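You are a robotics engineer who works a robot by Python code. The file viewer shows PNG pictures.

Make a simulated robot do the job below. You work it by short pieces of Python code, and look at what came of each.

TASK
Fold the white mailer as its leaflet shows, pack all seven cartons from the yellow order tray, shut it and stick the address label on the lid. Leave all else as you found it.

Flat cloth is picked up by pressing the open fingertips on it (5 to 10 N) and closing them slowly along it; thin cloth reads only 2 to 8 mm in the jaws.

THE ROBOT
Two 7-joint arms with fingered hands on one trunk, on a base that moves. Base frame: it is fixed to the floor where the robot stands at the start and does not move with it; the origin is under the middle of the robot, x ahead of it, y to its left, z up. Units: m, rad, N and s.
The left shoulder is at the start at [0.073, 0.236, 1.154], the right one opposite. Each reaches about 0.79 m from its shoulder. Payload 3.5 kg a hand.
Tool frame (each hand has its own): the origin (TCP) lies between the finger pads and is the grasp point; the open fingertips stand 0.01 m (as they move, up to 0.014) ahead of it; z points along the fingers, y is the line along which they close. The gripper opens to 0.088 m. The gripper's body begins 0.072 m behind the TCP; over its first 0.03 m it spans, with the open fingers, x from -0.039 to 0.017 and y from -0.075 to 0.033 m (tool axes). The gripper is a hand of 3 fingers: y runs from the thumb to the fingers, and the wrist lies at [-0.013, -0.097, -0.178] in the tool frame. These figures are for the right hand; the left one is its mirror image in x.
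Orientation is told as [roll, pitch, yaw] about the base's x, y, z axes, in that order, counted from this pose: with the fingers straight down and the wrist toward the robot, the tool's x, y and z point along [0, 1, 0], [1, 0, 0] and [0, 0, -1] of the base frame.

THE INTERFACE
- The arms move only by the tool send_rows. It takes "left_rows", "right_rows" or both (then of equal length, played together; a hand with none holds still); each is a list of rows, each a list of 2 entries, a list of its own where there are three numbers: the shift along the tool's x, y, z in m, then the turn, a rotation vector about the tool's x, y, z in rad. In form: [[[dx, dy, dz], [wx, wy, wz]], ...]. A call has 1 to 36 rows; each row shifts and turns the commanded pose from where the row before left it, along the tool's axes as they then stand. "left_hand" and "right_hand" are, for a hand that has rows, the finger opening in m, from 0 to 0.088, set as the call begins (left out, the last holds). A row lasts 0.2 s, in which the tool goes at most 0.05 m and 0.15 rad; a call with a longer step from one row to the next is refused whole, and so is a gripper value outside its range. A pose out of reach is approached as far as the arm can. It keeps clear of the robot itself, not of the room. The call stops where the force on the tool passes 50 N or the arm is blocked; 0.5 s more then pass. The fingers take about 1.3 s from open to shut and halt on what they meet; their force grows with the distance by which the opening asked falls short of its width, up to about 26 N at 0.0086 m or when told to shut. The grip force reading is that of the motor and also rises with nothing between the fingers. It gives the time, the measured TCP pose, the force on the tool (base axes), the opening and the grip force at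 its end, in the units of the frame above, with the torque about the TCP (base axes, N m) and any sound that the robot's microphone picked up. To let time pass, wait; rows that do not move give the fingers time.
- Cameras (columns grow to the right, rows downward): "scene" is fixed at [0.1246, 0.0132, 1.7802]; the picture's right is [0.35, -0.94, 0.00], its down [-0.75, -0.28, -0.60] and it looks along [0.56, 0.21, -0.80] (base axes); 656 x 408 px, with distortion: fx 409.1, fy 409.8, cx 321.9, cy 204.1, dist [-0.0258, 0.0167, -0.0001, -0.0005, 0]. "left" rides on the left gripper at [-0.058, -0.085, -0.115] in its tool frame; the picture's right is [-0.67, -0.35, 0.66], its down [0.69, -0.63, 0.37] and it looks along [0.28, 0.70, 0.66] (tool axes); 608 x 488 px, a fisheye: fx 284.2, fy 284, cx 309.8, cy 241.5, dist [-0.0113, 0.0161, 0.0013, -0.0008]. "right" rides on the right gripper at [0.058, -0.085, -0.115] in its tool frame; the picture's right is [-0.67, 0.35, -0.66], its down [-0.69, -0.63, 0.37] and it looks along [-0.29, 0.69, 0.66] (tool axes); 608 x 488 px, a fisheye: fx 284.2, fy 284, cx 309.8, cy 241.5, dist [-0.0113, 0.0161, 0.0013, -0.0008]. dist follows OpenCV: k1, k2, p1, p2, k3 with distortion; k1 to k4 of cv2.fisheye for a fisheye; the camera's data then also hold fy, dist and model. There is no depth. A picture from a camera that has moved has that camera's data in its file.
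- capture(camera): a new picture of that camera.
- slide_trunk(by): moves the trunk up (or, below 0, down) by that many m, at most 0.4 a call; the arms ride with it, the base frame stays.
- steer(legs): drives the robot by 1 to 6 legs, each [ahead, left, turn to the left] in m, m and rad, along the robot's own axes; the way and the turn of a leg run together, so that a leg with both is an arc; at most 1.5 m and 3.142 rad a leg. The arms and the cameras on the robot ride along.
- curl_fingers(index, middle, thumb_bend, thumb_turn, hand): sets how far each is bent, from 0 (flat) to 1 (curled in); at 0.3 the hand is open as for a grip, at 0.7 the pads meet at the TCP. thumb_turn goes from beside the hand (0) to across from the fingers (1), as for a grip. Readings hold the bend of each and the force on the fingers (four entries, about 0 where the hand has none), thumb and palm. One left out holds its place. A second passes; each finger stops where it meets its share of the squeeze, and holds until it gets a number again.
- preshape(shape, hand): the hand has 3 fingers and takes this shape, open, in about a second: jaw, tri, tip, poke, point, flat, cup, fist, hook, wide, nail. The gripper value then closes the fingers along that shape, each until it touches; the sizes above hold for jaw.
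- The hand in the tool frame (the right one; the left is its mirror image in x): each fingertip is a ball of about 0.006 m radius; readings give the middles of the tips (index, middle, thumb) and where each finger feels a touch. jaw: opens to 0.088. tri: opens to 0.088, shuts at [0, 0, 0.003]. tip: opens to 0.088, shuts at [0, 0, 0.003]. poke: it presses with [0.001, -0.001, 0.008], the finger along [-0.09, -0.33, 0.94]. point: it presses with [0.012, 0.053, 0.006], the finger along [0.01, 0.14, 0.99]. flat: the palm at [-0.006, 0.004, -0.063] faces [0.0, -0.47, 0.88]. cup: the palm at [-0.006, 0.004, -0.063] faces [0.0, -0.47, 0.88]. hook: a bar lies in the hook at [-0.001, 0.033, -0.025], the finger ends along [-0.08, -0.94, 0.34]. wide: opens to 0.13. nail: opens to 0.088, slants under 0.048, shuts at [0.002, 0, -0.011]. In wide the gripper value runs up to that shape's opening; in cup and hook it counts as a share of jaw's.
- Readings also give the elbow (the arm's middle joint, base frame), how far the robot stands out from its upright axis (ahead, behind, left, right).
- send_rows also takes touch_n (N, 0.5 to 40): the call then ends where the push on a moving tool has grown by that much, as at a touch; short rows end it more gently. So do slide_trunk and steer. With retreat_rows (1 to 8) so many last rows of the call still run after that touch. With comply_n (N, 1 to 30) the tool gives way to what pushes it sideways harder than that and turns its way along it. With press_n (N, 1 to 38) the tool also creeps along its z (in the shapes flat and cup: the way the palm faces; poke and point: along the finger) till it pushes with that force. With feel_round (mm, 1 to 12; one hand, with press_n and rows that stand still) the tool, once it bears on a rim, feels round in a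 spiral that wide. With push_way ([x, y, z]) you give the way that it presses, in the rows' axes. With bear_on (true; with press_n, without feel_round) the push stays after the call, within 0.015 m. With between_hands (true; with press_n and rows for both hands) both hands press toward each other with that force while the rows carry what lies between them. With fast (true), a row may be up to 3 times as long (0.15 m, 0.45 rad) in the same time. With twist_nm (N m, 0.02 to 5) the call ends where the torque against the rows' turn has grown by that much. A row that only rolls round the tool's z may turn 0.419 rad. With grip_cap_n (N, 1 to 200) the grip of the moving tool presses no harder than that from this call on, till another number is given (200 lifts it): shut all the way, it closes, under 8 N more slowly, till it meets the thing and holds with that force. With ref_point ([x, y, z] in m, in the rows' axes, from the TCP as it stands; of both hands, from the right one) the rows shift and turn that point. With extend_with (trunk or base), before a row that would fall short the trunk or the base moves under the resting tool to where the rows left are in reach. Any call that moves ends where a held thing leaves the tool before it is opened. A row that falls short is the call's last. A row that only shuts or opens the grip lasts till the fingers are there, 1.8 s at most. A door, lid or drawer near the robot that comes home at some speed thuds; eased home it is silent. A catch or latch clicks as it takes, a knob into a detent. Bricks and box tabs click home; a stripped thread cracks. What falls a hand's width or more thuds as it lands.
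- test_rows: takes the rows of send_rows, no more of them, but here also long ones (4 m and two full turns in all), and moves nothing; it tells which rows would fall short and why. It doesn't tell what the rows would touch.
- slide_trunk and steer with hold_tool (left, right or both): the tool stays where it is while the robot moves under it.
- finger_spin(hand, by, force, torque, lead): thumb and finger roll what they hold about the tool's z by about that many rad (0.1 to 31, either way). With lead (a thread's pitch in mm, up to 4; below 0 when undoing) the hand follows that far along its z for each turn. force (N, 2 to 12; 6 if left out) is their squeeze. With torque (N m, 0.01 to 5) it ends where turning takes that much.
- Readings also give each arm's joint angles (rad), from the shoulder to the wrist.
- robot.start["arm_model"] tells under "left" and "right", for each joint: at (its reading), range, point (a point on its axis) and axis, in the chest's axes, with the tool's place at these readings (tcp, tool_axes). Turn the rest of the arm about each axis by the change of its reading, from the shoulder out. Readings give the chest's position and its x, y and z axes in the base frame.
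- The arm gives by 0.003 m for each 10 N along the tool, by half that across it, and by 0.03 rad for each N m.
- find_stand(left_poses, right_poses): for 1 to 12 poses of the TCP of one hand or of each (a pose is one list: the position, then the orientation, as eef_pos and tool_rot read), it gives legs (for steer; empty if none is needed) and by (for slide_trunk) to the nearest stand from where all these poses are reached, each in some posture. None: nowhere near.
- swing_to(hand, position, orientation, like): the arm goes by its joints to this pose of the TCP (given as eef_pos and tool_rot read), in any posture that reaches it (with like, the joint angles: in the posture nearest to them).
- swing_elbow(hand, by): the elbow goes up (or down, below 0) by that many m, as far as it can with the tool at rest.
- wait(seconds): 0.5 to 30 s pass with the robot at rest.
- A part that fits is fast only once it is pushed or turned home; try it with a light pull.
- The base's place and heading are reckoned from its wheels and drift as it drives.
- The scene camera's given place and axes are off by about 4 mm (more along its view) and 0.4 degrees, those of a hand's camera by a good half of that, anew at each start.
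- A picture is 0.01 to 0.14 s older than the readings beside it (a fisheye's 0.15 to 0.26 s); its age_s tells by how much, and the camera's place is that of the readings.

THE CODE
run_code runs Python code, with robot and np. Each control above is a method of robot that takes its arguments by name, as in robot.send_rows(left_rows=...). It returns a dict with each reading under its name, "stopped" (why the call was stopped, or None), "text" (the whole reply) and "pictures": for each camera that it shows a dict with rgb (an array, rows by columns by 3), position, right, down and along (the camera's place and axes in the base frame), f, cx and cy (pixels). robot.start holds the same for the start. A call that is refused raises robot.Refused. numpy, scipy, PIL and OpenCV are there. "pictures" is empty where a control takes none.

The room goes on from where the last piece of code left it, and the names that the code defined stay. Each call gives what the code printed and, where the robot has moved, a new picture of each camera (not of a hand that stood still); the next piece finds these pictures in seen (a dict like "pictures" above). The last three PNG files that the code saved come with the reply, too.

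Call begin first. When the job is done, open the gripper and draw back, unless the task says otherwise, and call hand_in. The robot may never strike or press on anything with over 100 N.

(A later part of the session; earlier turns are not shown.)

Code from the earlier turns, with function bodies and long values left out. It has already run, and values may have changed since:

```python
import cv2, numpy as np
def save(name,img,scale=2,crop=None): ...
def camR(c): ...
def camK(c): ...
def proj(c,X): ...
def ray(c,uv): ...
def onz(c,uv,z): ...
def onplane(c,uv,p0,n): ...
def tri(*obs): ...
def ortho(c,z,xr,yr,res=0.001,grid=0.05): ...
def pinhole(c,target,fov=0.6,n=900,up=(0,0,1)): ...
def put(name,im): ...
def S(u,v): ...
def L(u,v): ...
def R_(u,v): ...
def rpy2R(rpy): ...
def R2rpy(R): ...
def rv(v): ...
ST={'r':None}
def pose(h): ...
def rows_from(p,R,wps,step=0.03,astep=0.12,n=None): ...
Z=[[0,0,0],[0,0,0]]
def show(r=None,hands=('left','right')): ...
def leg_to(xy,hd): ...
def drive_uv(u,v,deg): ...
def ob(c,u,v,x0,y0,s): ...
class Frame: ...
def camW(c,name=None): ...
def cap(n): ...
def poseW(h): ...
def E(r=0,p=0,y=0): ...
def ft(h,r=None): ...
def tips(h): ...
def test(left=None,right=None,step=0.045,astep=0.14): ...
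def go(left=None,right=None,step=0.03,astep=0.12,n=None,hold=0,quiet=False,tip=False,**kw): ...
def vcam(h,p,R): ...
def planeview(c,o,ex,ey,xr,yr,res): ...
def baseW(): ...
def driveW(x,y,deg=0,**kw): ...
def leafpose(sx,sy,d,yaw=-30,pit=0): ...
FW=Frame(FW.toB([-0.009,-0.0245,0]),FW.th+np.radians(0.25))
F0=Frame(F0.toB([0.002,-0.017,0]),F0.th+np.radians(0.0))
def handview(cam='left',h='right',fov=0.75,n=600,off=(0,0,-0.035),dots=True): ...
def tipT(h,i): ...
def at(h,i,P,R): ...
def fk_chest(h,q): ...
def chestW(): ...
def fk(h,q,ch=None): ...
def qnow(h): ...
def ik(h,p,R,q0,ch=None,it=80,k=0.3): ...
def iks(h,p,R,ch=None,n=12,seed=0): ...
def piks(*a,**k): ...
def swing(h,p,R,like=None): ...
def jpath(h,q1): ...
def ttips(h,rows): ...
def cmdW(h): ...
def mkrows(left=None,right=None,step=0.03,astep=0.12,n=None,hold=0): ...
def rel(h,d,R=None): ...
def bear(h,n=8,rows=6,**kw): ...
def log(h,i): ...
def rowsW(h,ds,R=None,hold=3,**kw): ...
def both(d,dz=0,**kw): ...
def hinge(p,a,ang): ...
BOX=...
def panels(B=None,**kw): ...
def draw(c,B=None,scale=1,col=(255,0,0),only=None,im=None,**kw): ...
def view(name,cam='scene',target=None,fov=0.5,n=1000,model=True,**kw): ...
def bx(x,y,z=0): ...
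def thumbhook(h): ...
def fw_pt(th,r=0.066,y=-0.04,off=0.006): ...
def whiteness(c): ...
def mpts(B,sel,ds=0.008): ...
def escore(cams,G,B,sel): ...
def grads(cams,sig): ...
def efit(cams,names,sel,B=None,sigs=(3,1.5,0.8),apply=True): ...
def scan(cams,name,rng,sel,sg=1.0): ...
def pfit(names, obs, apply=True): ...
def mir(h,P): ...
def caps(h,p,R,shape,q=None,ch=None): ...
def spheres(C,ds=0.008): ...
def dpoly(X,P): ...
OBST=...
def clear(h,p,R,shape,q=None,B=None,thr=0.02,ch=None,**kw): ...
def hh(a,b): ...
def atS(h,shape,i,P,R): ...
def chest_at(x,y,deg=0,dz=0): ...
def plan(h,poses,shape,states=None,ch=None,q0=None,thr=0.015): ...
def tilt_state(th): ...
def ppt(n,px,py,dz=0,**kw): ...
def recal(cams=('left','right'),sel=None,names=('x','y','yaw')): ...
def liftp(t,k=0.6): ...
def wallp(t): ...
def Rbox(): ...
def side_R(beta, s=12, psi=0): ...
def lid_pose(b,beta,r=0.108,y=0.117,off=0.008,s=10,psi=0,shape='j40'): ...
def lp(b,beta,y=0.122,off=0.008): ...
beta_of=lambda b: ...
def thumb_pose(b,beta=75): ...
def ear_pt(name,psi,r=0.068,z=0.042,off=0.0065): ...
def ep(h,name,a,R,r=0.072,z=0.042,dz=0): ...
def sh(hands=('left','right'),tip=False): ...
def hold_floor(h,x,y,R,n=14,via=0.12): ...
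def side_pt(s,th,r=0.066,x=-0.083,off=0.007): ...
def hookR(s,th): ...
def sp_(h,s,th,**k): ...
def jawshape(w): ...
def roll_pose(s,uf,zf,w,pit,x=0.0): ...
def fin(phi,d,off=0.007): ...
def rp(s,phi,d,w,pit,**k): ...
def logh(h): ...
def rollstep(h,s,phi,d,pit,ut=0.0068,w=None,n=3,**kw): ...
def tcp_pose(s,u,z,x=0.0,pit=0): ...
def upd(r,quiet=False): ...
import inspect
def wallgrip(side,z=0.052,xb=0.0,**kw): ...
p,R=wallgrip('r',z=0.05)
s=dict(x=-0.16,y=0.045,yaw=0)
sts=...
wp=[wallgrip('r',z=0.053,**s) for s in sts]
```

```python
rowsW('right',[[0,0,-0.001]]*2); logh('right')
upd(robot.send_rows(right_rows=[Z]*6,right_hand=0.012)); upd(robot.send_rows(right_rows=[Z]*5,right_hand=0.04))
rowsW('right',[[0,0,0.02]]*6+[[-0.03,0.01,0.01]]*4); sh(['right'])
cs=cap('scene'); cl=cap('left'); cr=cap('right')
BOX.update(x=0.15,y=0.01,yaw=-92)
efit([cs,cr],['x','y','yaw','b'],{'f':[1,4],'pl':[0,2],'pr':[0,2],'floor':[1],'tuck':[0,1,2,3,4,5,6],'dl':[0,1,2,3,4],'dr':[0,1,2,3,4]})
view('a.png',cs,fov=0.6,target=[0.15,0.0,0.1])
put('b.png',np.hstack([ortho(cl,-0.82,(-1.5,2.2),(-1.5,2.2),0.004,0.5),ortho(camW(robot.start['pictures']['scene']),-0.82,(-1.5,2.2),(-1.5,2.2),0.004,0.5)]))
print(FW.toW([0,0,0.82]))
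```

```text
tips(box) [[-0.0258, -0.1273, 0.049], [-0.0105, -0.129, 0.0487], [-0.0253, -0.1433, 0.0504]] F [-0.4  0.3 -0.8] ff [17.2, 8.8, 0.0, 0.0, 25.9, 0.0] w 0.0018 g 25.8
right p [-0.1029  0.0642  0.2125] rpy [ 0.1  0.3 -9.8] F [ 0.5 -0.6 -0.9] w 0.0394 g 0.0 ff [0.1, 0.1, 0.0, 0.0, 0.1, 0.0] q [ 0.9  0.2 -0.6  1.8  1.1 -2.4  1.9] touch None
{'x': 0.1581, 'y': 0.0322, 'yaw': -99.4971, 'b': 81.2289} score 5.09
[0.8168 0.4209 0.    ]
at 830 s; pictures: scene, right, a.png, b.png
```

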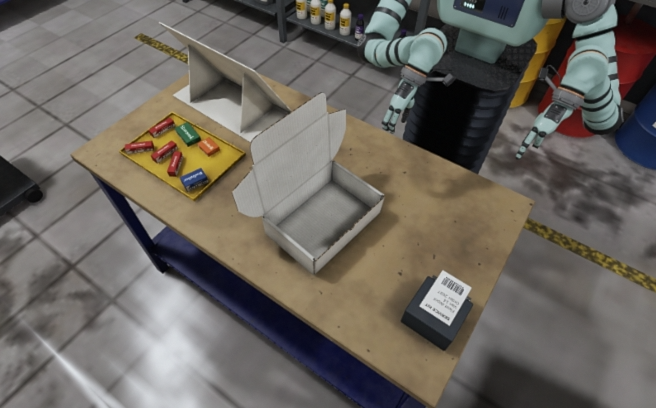

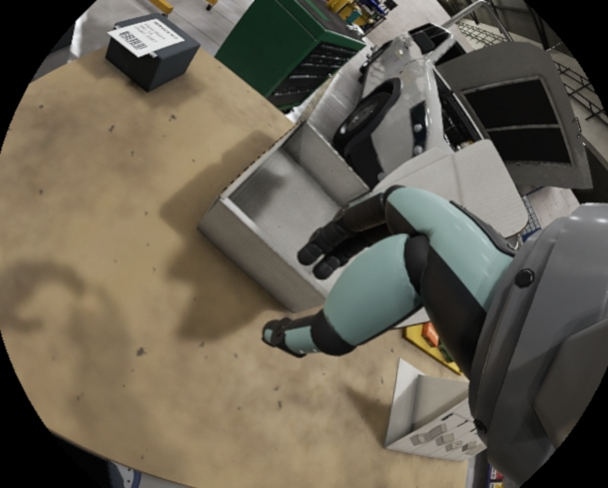

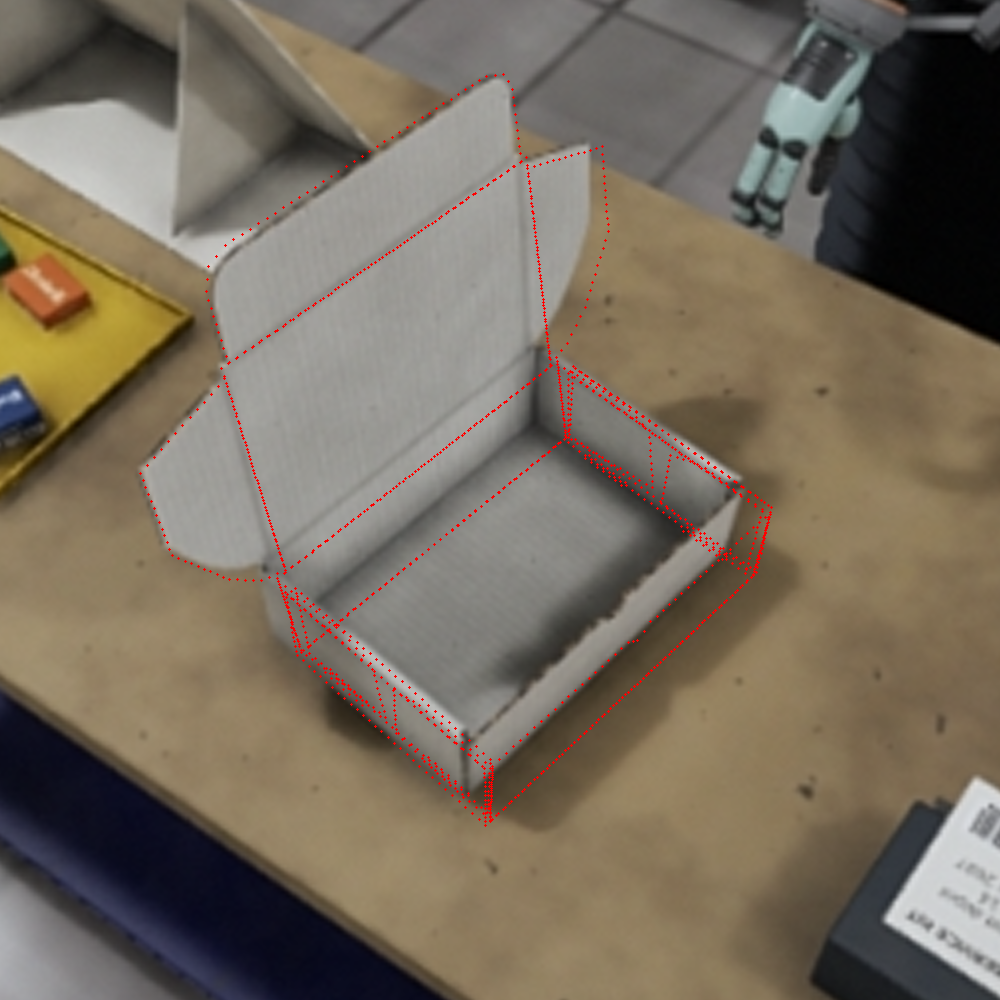

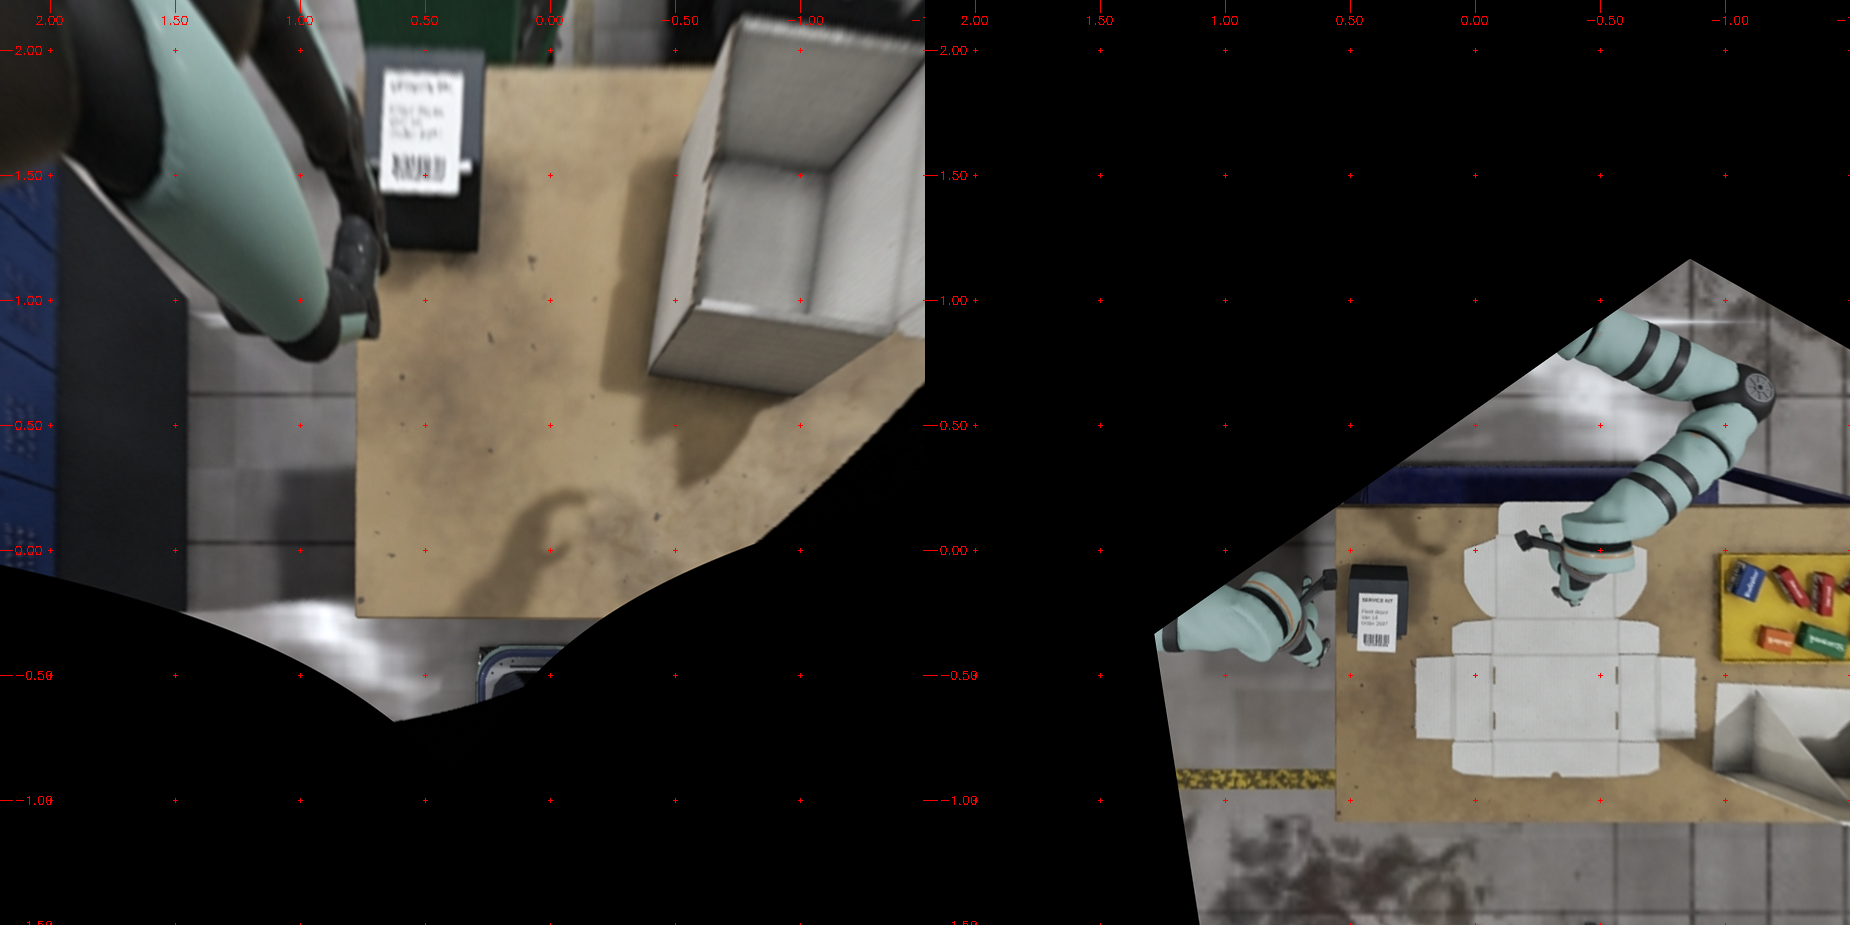

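```python
BOX.update(x=0.15,y=0.005,yaw=-100,b=88)
efit([cs,cr],['x','y','yaw','b'],{'f':[1,4],'pl':[0,2],'pr':[0,2],'floor':[1],'tuck':[0,1,2,3,4,5,6],'dl':[0,1,2,3,4],'dr':[0,1,2,3,4]},sigs=(1.5,0.8))
view('a.png',cs,fov=0.6,target=[0.15,0.0,0.1])
driveW(-0.75,0.1,0)
upd(robot.preshape(shape='jaw',hand='left'))
go(left=[(np.array([-0.35,0.30,0.2]),E(0,0,-10))],right=[(np.array([-0.35,-0.10,0.2]),E(0,0,10))],right_hand=0.06,left_hand=0.06)
print(ST['r']['stands out'])
driveW(-0.75,0.9,0)
```

```text
{'x': 0.1516, 'y': 0.0033, 'yaw': -98.2636, 'b': 87.7419} score 6.01
base [-0.756  0.096  0.134]
left p [-0.3518  0.2995  0.1984] rpy [-0.3  0.  -9.9] F [-0.7  0.6 -0.1] w 0.0611 g 0.0 ff [0.1, 0.1, 0.1, 0.0, 0.0, 0.1] q [ 0.3  0.4 -0.2  2.3  1.3 -2.3  1.2] touch None
right p [-0.3506 -0.1012  0.2001] rpy [-0.1  0.1  9.9] F [ 0.5 -0.4 -0.4] w 0.0598 g 0.1 ff [0.1, 0.0, 0.0, 0.0, 0.0, 0.0] q [ 0.4  0.7 -0.3  2.3  1.3 -2.1  1.4] touch None
[0.466, 0.261, 0.424, 0.49]
base [-0.752  0.891  0.134]
at 842 s; pictures: scene, right, left, a.png
```

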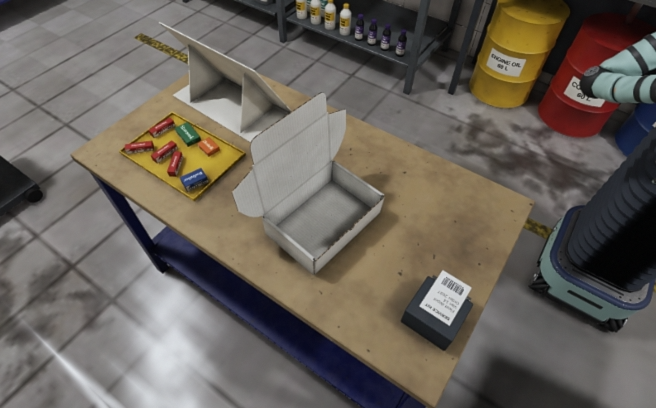

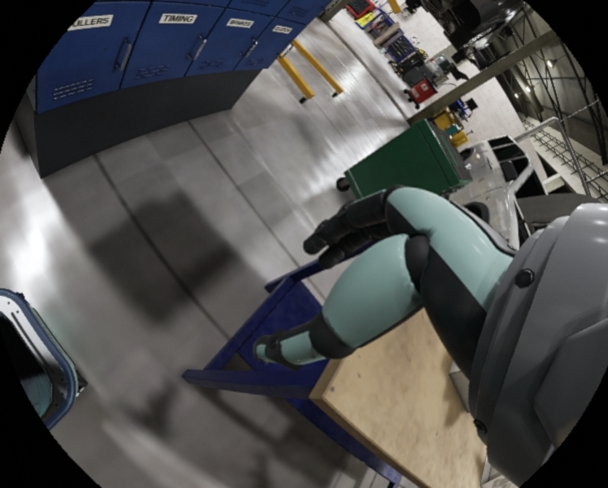

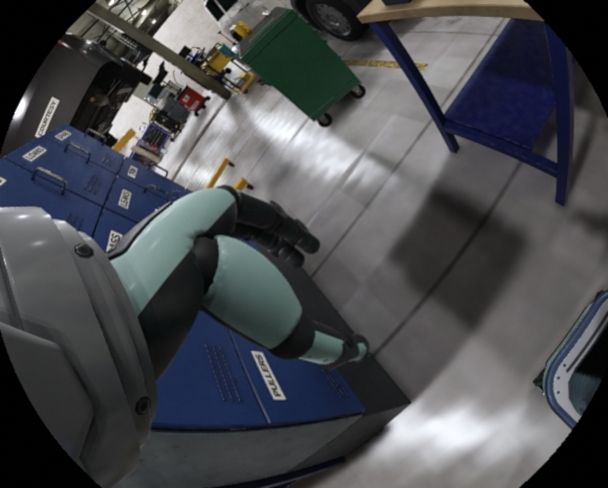

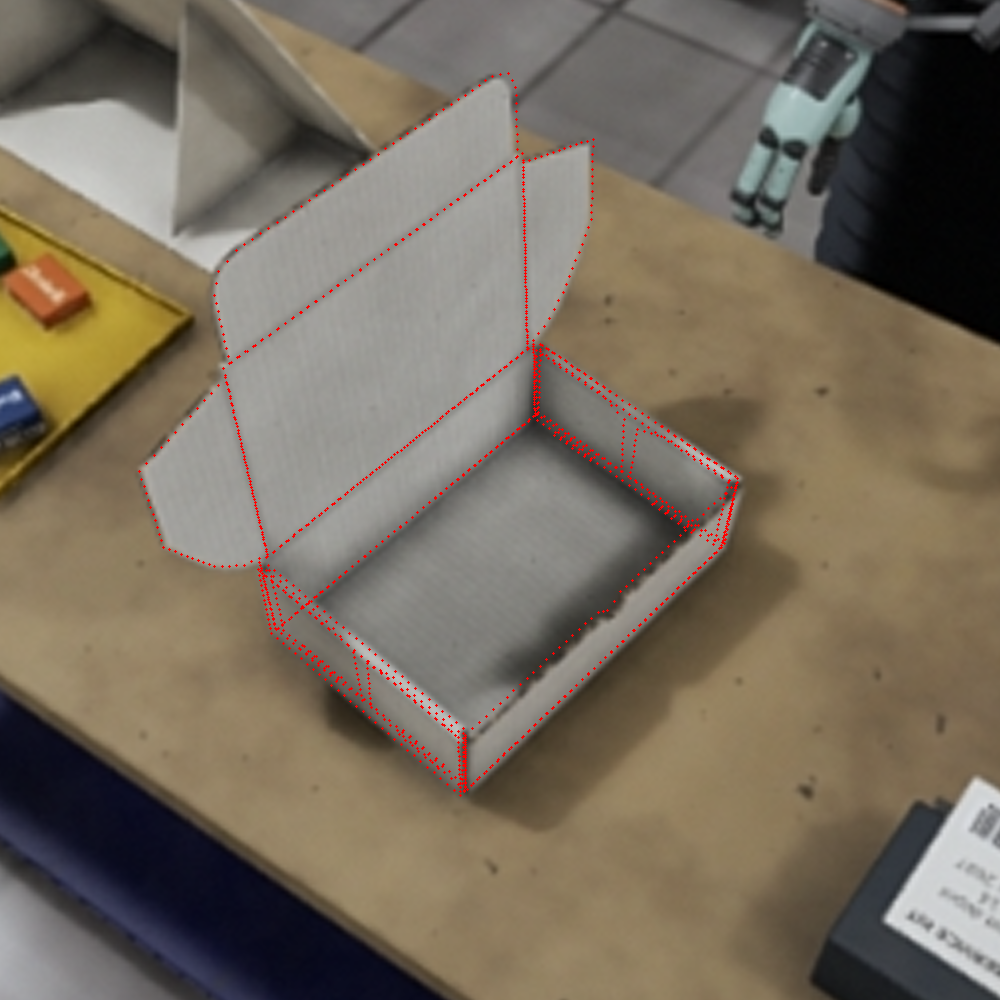

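```python
cl=cap('left'); cr=cap('right')
put('b.png',np.hstack([ortho(cl,-0.82,(-1.2,2.4),(-1.2,2.2),0.004,0.5),ortho(cr,-0.82,(-1.2,2.4),(-1.2,2.2),0.004,0.5)]))
driveW(-0.72,0.93,-90)
```

```text
base [ -0.719   0.929 -91.997]
at 847 s; pictures: scene, right, left, b.png
```

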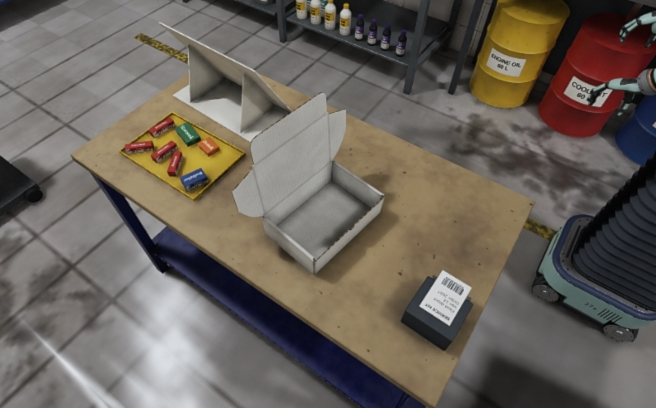

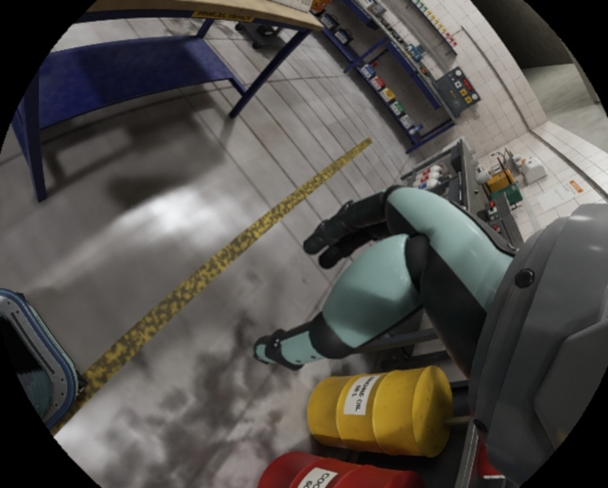

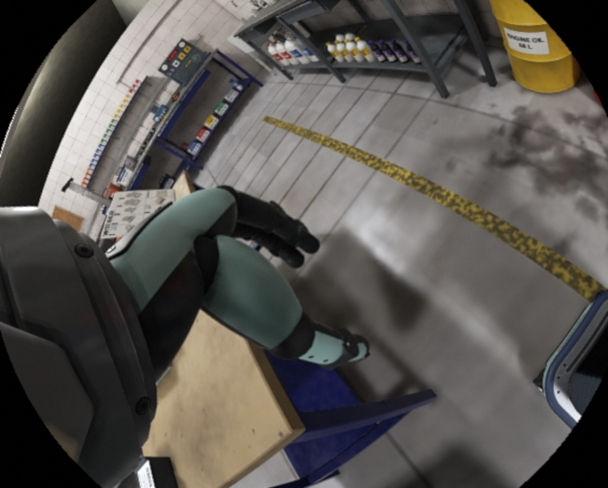

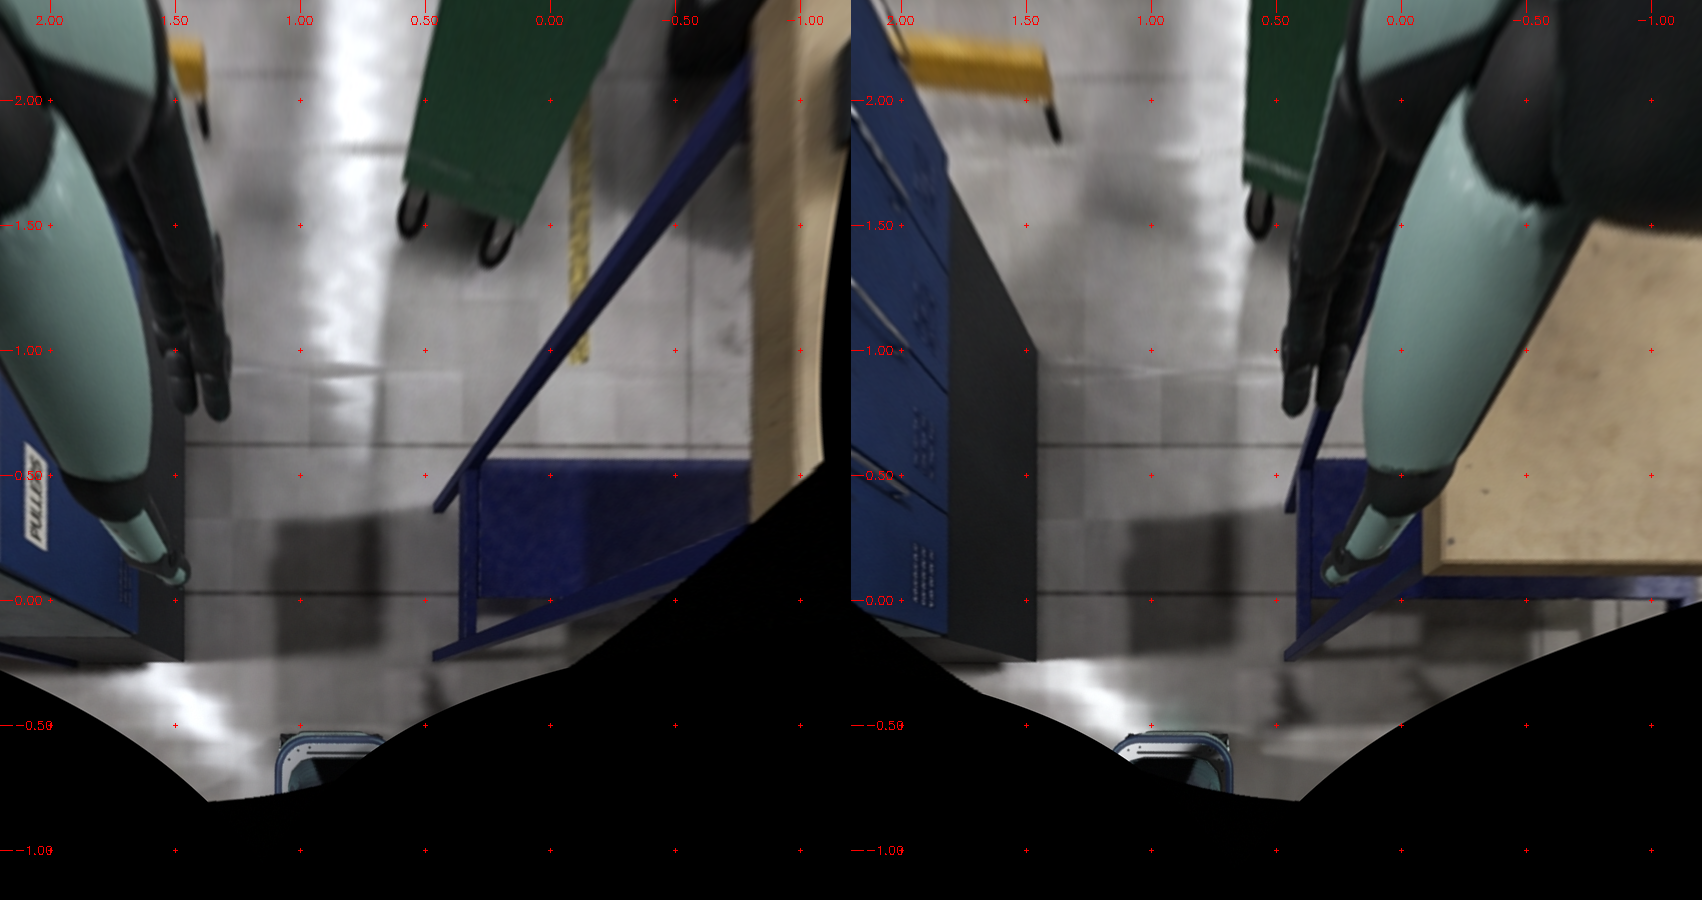

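```python
driveW(0.5,0.93,-90)
driveW(0.78,0.82,-90)
driveW(0.84,0.70,-180)
print(ST['r']['stands out'])
```

```text
base [  0.535   0.906 -91.997]
base [  0.779   0.824 -89.992]
base [  0.833   0.701 178.335]
[0.467, 0.256, 0.425, 0.489]
at 860 s; pictures: scene, right, left
```

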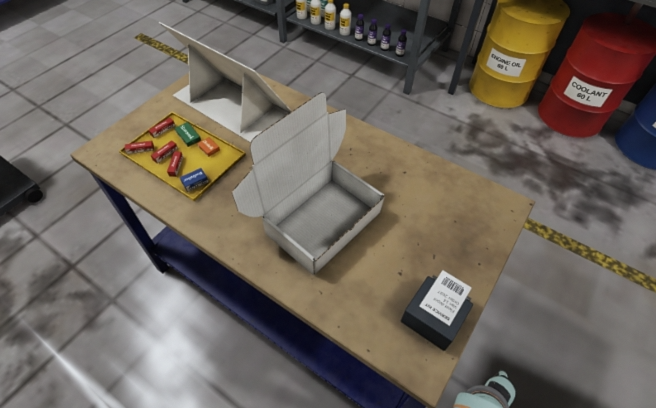

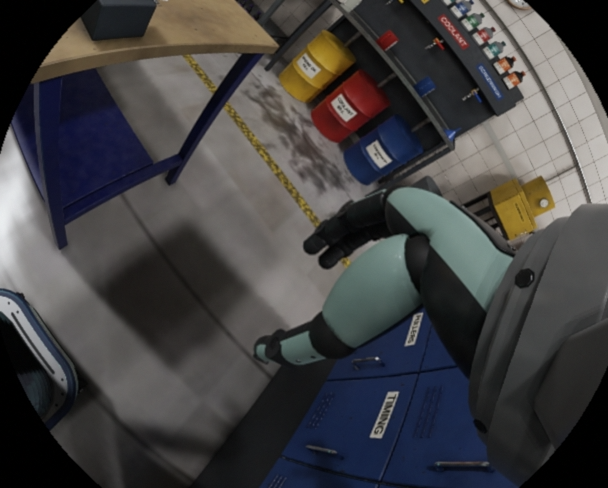

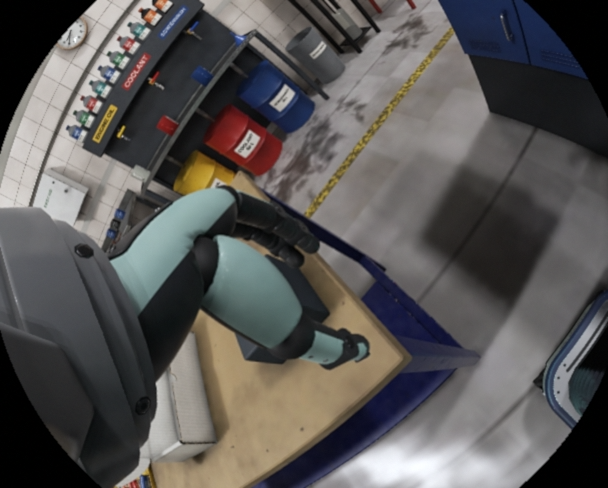

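```python
def flip():
    FW.th+=np.pi; F0.th+=np.pi
    for k in OBST: OBST[k]=OBST[k]*[-1,-1,1]
    BOX['x']*=-1; BOX['y']*=-1; BOX['yaw']=(BOX['yaw']+360)%360-180
flip(); print(BOX,baseW())
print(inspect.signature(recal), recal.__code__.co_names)
driveW(-0.88,-0.12,0)
cs=cap('scene'); cl=cap('left'); cr=cap('right')
put('a.png',np.hstack([draw(cl,scale=1.5),draw(cr,scale=1.5)]))
```

```text
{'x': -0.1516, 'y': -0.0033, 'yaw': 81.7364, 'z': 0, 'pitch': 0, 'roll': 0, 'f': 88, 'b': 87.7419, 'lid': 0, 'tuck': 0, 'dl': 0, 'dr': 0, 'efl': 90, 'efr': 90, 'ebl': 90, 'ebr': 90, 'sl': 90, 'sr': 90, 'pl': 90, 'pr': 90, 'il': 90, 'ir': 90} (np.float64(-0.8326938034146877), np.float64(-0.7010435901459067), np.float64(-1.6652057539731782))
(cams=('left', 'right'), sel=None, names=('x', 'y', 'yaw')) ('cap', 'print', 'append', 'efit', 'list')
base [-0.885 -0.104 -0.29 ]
at 863 s; pictures: scene, right, left, a.png
```

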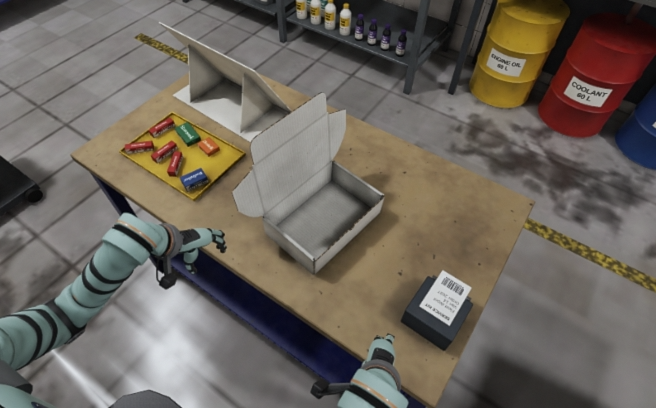

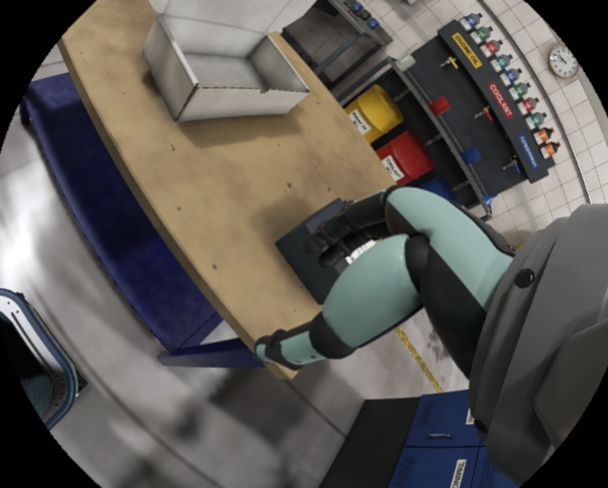

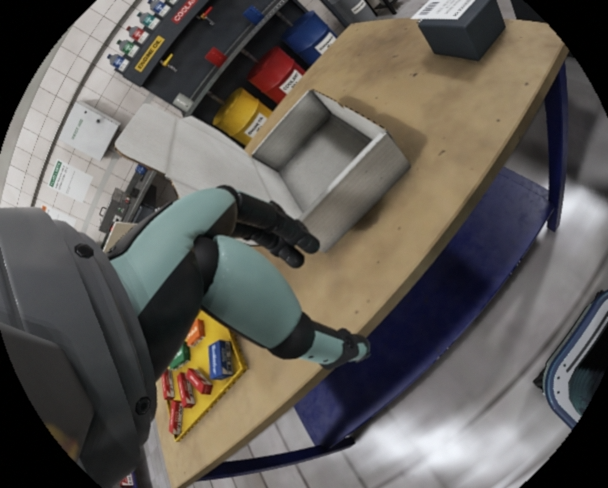

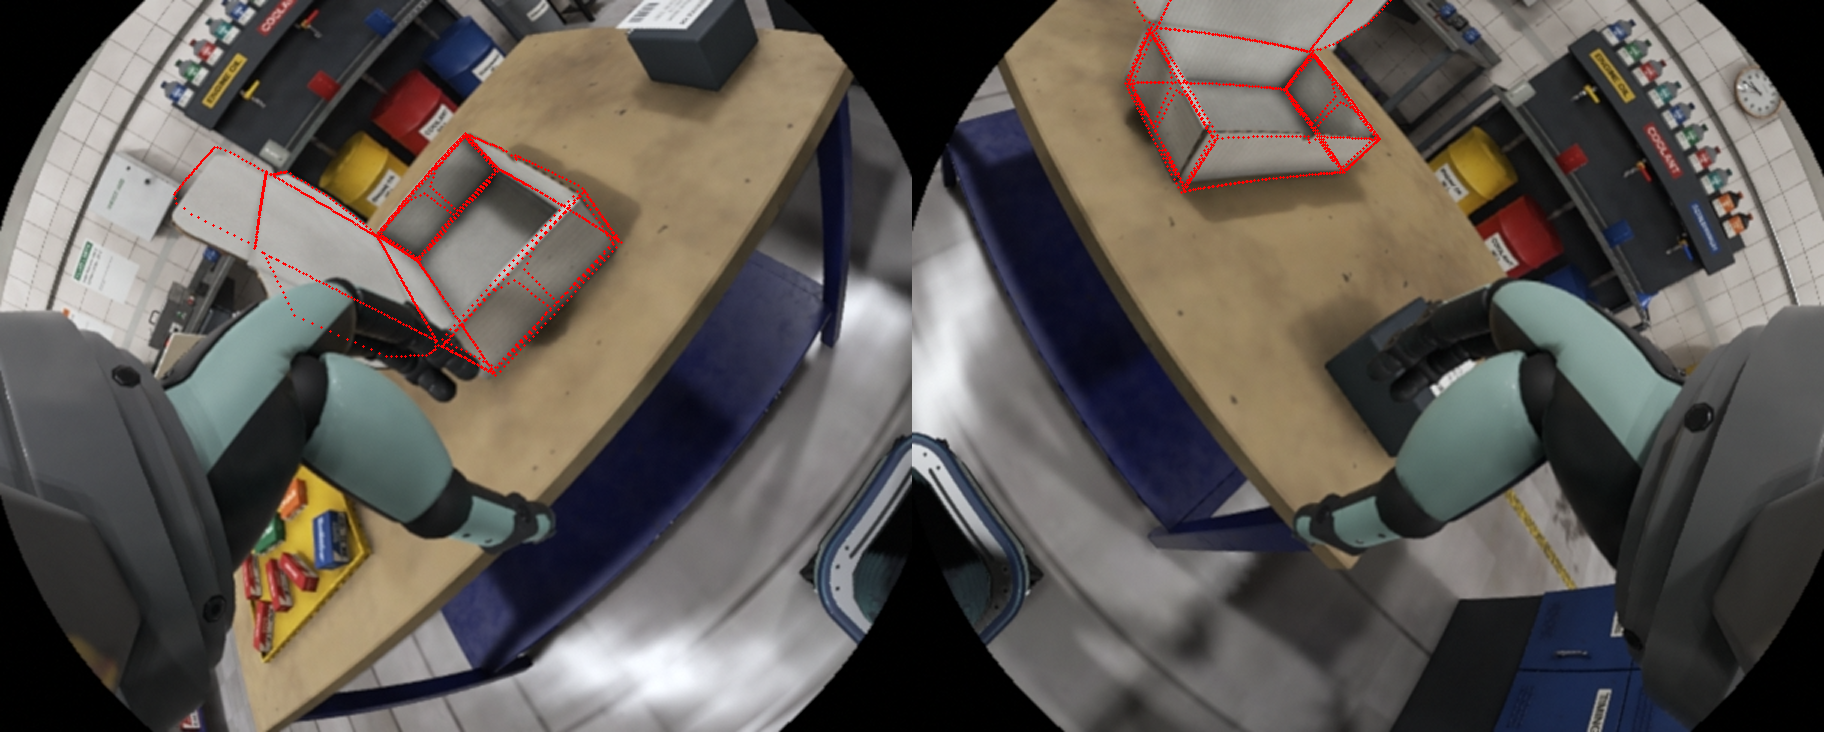

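```python
BSEL={'f':[1,4,6],'pl':[0,2],'pr':[0,2],'floor':[1],'sl':[0,2,3]}
def sync(cams,sel=BSEL,yaw=True):
    r=efit(cams,['x','y','yaw'],sel,apply=False)
    pb=FW.toB([r['x'],r['y'],0])
    if yaw: FW.th+=np.radians(r['yaw']-BOX['yaw'])
    FW.o=pb-FW.R@[BOX['x'],BOX['y'],0]
sync([cl,cr]); print(baseW(),FW.o,FW.th)
ch=chest_at(-0.82,-0.1,0)
sts=[dict(x=-0.1516,y=-0.0033,yaw=81.7),dict(x=-0.16,y=0.01,yaw=60),dict(x=-0.18,y=0.03,yaw=30),dict(x=-0.2,y=0.05,yaw=0),dict(x=-0.21,y=0.06,yaw=-8)]
_=plan('left',[wallgrip('l',z=0.14,**sts[0])]+[wallgrip('l',**s) for s in sts],'shut',sts[:1]+sts,ch=ch,thr=0.00)
for s,q in zip(sts[:1]+sts,_):
    p,R,P=fk('left',q,ch); print({k:v for k,v in clear('left',p,R,'jaw',q,thr=0.05,ch=ch,**s).items() if k.split('-')[1] in ('dl','lid','tuck')})
```

```text
{'x': -0.1495, 'y': 0.0005, 'yaw': 80.299} score 5.97
(np.float64(-0.8844450562740351), np.float64(-0.12638316377234632), np.float64(1.1472929543408101)) [0.8966 0.2098 0.82  ] 6.013161267641406
left 0 q [ 0.7  0.5 -0.6  1.7  0.9 -1.7  1.2] err 0.000 m 0.81 {}
left 1 q [ 0.6  0.5 -0.7  1.5  0.7 -1.4  1.1] err 0.000 m 0.87 {'thumb-sl': -4, 'index-il': -3, 'middle-il': -3}
left 2 q [ 0.7  0.7 -0.8  1.5  1.1 -1.   0.5] err 0.000 m 1.05 {'thumb-sl': -4, 'index-il': -3, 'middle-il': -3, 'middle-ebl': 0}
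left 3 q [ 0.8  0.6 -0.4  1.   1.7 -1.3 -0.6] err 0.000 m 0.92 {'thumb-sl': -4, 'index-il': -3, 'middle-il': -3}
left 4 q [ 1.   0.5 -0.1  0.4  1.6 -1.8 -1.3] err 0.046 m 0.33 {'thumb-sl': -4, 'index-il': -3, 'middle-il': -3}
left 5 q [ 1.   0.4  0.2  0.4  1.3 -1.9 -1.4] err 0.064 m 0.33 {'thumb-sl': -4, 'index-il': -3, 'middle-il': -3}
{}
{'fore-dl': 44, 'wrist-dl': 46}
{'wrist-dl': 46, 'fore-dl': 47}
{'wrist-dl': 46, 'fore-dl': 47}
{}
{}
at 863 s; pictures: none, as the robot has not moved
```

```python
ch=chest_at(-0.78,0.0,0)
sts=[dict(x=-0.1516,y=-0.0033,yaw=81.7),dict(x=-0.17,y=0.01,yaw=60),dict(x=-0.2,y=0.03,yaw=30),dict(x=-0.22,y=0.05,yaw=0),dict(x=-0.22,y=0.05,yaw=-6)]
qs=plan('left',[wallgrip('l',z=0.14,**sts[0])]+[wallgrip('l',**s) for s in sts],'shut',sts[:1]+sts,ch=ch,thr=0.00)
for s,q in zip(sts[:1]+sts,qs):
    p,R,P=fk('left',q,ch); print({k:v for k,v in clear('left',p,R,'jaw',q,thr=0.05,ch=ch,**s).items() if k.split('-')[1] in ('dl','lid','tuck')})
p,R=wallgrip('l',z=0.15)
go(left=[(np.array([-0.46,-0.05,0.18]),R)],right=[(np.array([-0.5,-0.42,0.22]),E(0,0,0))],left_hand=0.045)
driveW(-0.78,0.0,0,hold_tool='left')
go(left=[(p,R)],hold=2)
cl=cap('left'); cr=cap('right'); sync([cl],yaw=False)
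put('a.png',np.hstack([draw(cap('left'),scale=1.5),draw(cap('right'),scale=1.5)]))
```

```text
left 0 q [ 0.8  0.3 -0.8  1.7  0.9 -1.8  1.5] err 0.000 m 0.73 {}
left 1 q [ 0.7  0.3 -0.9  1.5  0.7 -1.5  1.4] err 0.000 m 0.73 {'thumb-sl': -4, 'index-il': -3, 'middle-il': -3}
left 2 q [ 0.7  0.6 -1.   1.6  0.9 -1.1  0.9] err 0.000 m 0.87 {'thumb-sl': -4, 'index-il': -3, 'middle-il': -3, 'middle-ebl': 0}
left 3 q [ 0.8  0.8 -0.9  1.4  1.6 -1.  -0.2] err 0.000 m 1.10 {'thumb-sl': -4, 'index-il': -3, 'middle-il': -3}
left 4 q [ 0.9  0.4 -0.3  0.7  1.8 -1.7 -1. ] err 0.000 m 0.63 {'thumb-sl': -4, 'index-il': -3, 'middle-il': -3}
left 5 q [ 1.2  0.3 -0.   0.1  1.5 -1.7 -1.4] err 0.004 m 0.09 {'thumb-sl': -4, 'index-il': -3, 'middle-il': -3}
{}
{'fore-dl': 33, 'wrist-dl': 46}
{'wrist-dl': 46, 'fore-dl': 47}
{'wrist-dl': 46, 'fore-dl': 47}
{'wrist-dl': 46, 'fore-dl': 47}
{}
left p [-0.4594 -0.0512  0.1802] rpy [-0.1  0.  -8.4] F [0.8 0.2 0.9] w 0.045 g 0.1 ff [0.0, 0.0, 0.0, 0.0, 0.0, 0.1] q [ 0.5  0.2 -0.5  2.1  1.  -2.3  1.4] touch None
right p [-0.4998 -0.4217  0.2214] rpy [-0.2  0.2  0.1] F [-0.4  0.3 -0.1] w 0.0598 g 0.0 ff [0.1, 0.1, 0.1, 0.1, 0.0, 0.0] q [ 0.2  0.9  0.   2.4  1.4 -2.1  1.4] touch None
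  !! cut short: leg 1
base [-0.798 -0.028  0.116]
left p [-0.2858  0.0151  0.1505] rpy [ 0.1  0.2 -8.1] F [ 0.2 -0.4 -0.1] w 0.045 g 0.0 ff [0.0, 0.0, 0.1, 0.1, 0.0, 0.0] q [ 0.8  0.3 -0.7  1.7  0.9 -1.8  1.4] touch None
{'x': -0.1515, 'y': 0.0025, 'yaw': 81.989} score 2.58
at 870 s; pictures: scene, right, left, a.png
```

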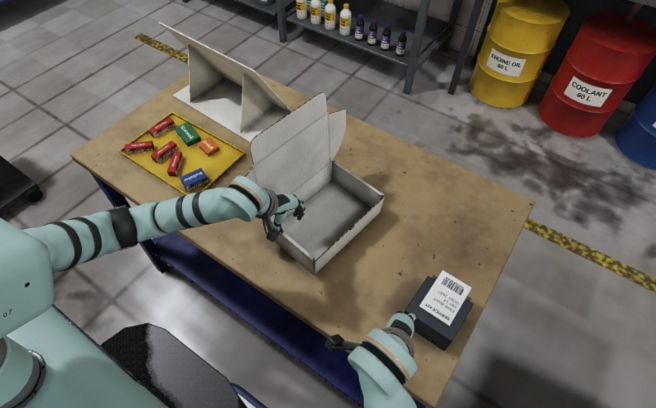

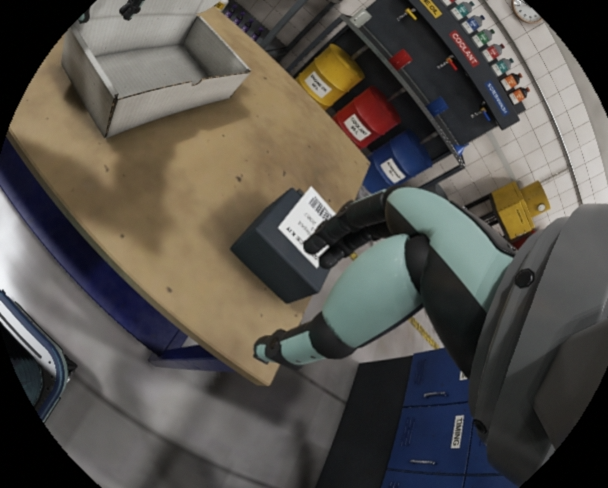

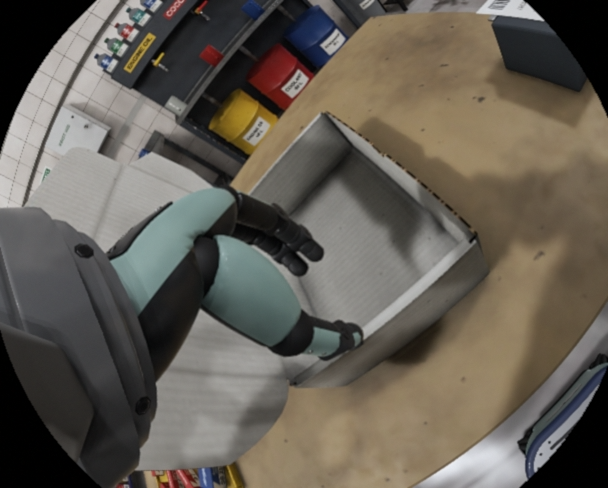

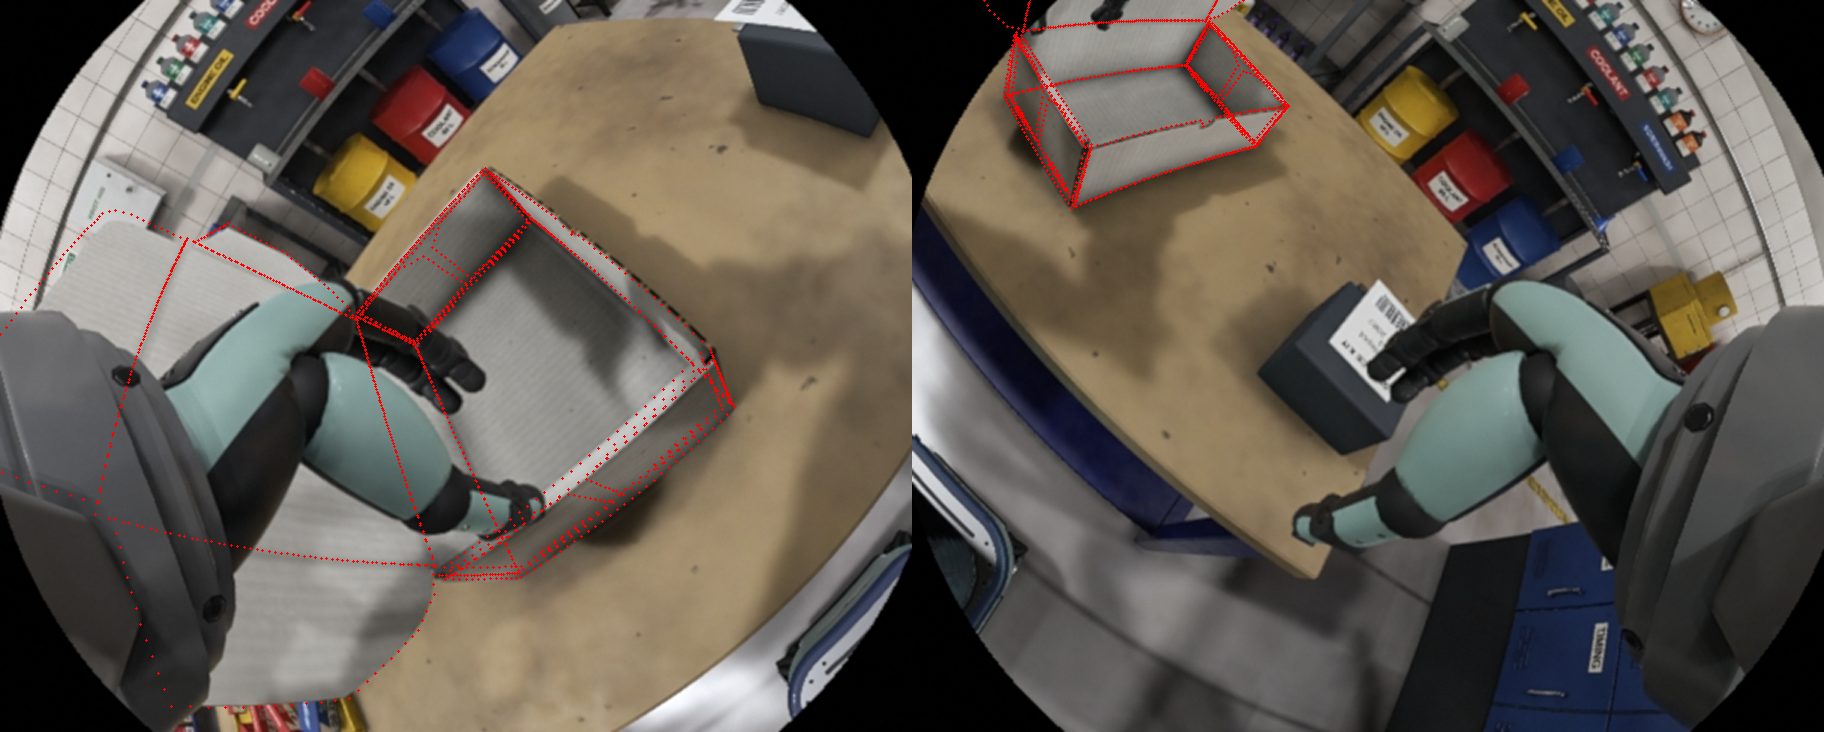

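```python
p,R=wallgrip('l',z=0.052)
go(left=[(p,R)],step=0.02,hold=2,left_hand=0.04,quiet=True); logh('left')
upd(robot.send_rows(left_rows=[Z]*8,left_hand=0.0)); logh('left')
sts=[dict(x=-0.17,y=0.01,yaw=60),dict(x=-0.19,y=0.025,yaw=40)]
go(left=[wallgrip('l',z=0.052,**s) for s in sts],step=0.008,astep=0.04,hold=2)
driveW(-0.78,0.1,0,hold_tool='left')
sts=[dict(x=-0.2,y=0.04,yaw=20),dict(x=-0.21,y=0.06,yaw=0)]
wp=[wallgrip('l',z=0.052,**s) for s in sts]; test(left=wp)
go(left=wp,step=0.008,astep=0.04,hold=2); BOX.update(sts[-1])
view('a.png',fov=0.7,target=[-0.2,0.06,0.1])
```

```text
tips(box) [[-0.0047, 0.1081, 0.0485], [0.009, 0.1085, 0.0489], [-0.0002, 0.1622, 0.0499]] F [ 0.6 -0.4 -0.5] ff [0.0, 0.0, 0.0, 0.0, 0.1, 0.0] w 0.0406 g 0.1
   tips(box) [[-0.0055, 0.1295, 0.0488], [0.0108, 0.1293, 0.0486], [0.001, 0.1454, 0.0498]] F [-0.2 -0.1  0.1] ff [15.2, 10.3, 0.0, 0.0, 25.6, 0.0] w 0.0018 g 26.3
left p [-0.2764  0.1272  0.0526] rpy [ -0.1  -0.1 -49.7] F [ 0.2  0.7 -0.8] w 0.0012 g 25.7 ff [17.9, 8.3, 0.0, 0.0, 26.0, 0.0] q [ 0.7  0.7 -0.9  1.4  1.4 -1.   0. ] touch [[-0.0052, 0.0025, 0.0028], [0.0108, 0.0008, 0.0026], [-0.0002, -0.0082, 0.0015]]
base [-0.781  0.106  0.288]
every row is in reach
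left p [-0.2093  0.1945  0.0529] rpy [ -0.2  -0.1 -89.9] F [-0.6  0.2  0.5] w 0.0016 g 26.0 ff [18.1, 6.1, 0.0, 0.0, 24.1, 0.0] q [ 1.1  0.3 -0.7  0.5  2.  -1.4 -1.1] touch [[-0.0046, 0.002, 0.0031], [0.0093, 0.0013, 0.0035], [-0.0001, -0.0078, 0.0023]]
at 888 s; pictures: scene, right, left, a.png
```

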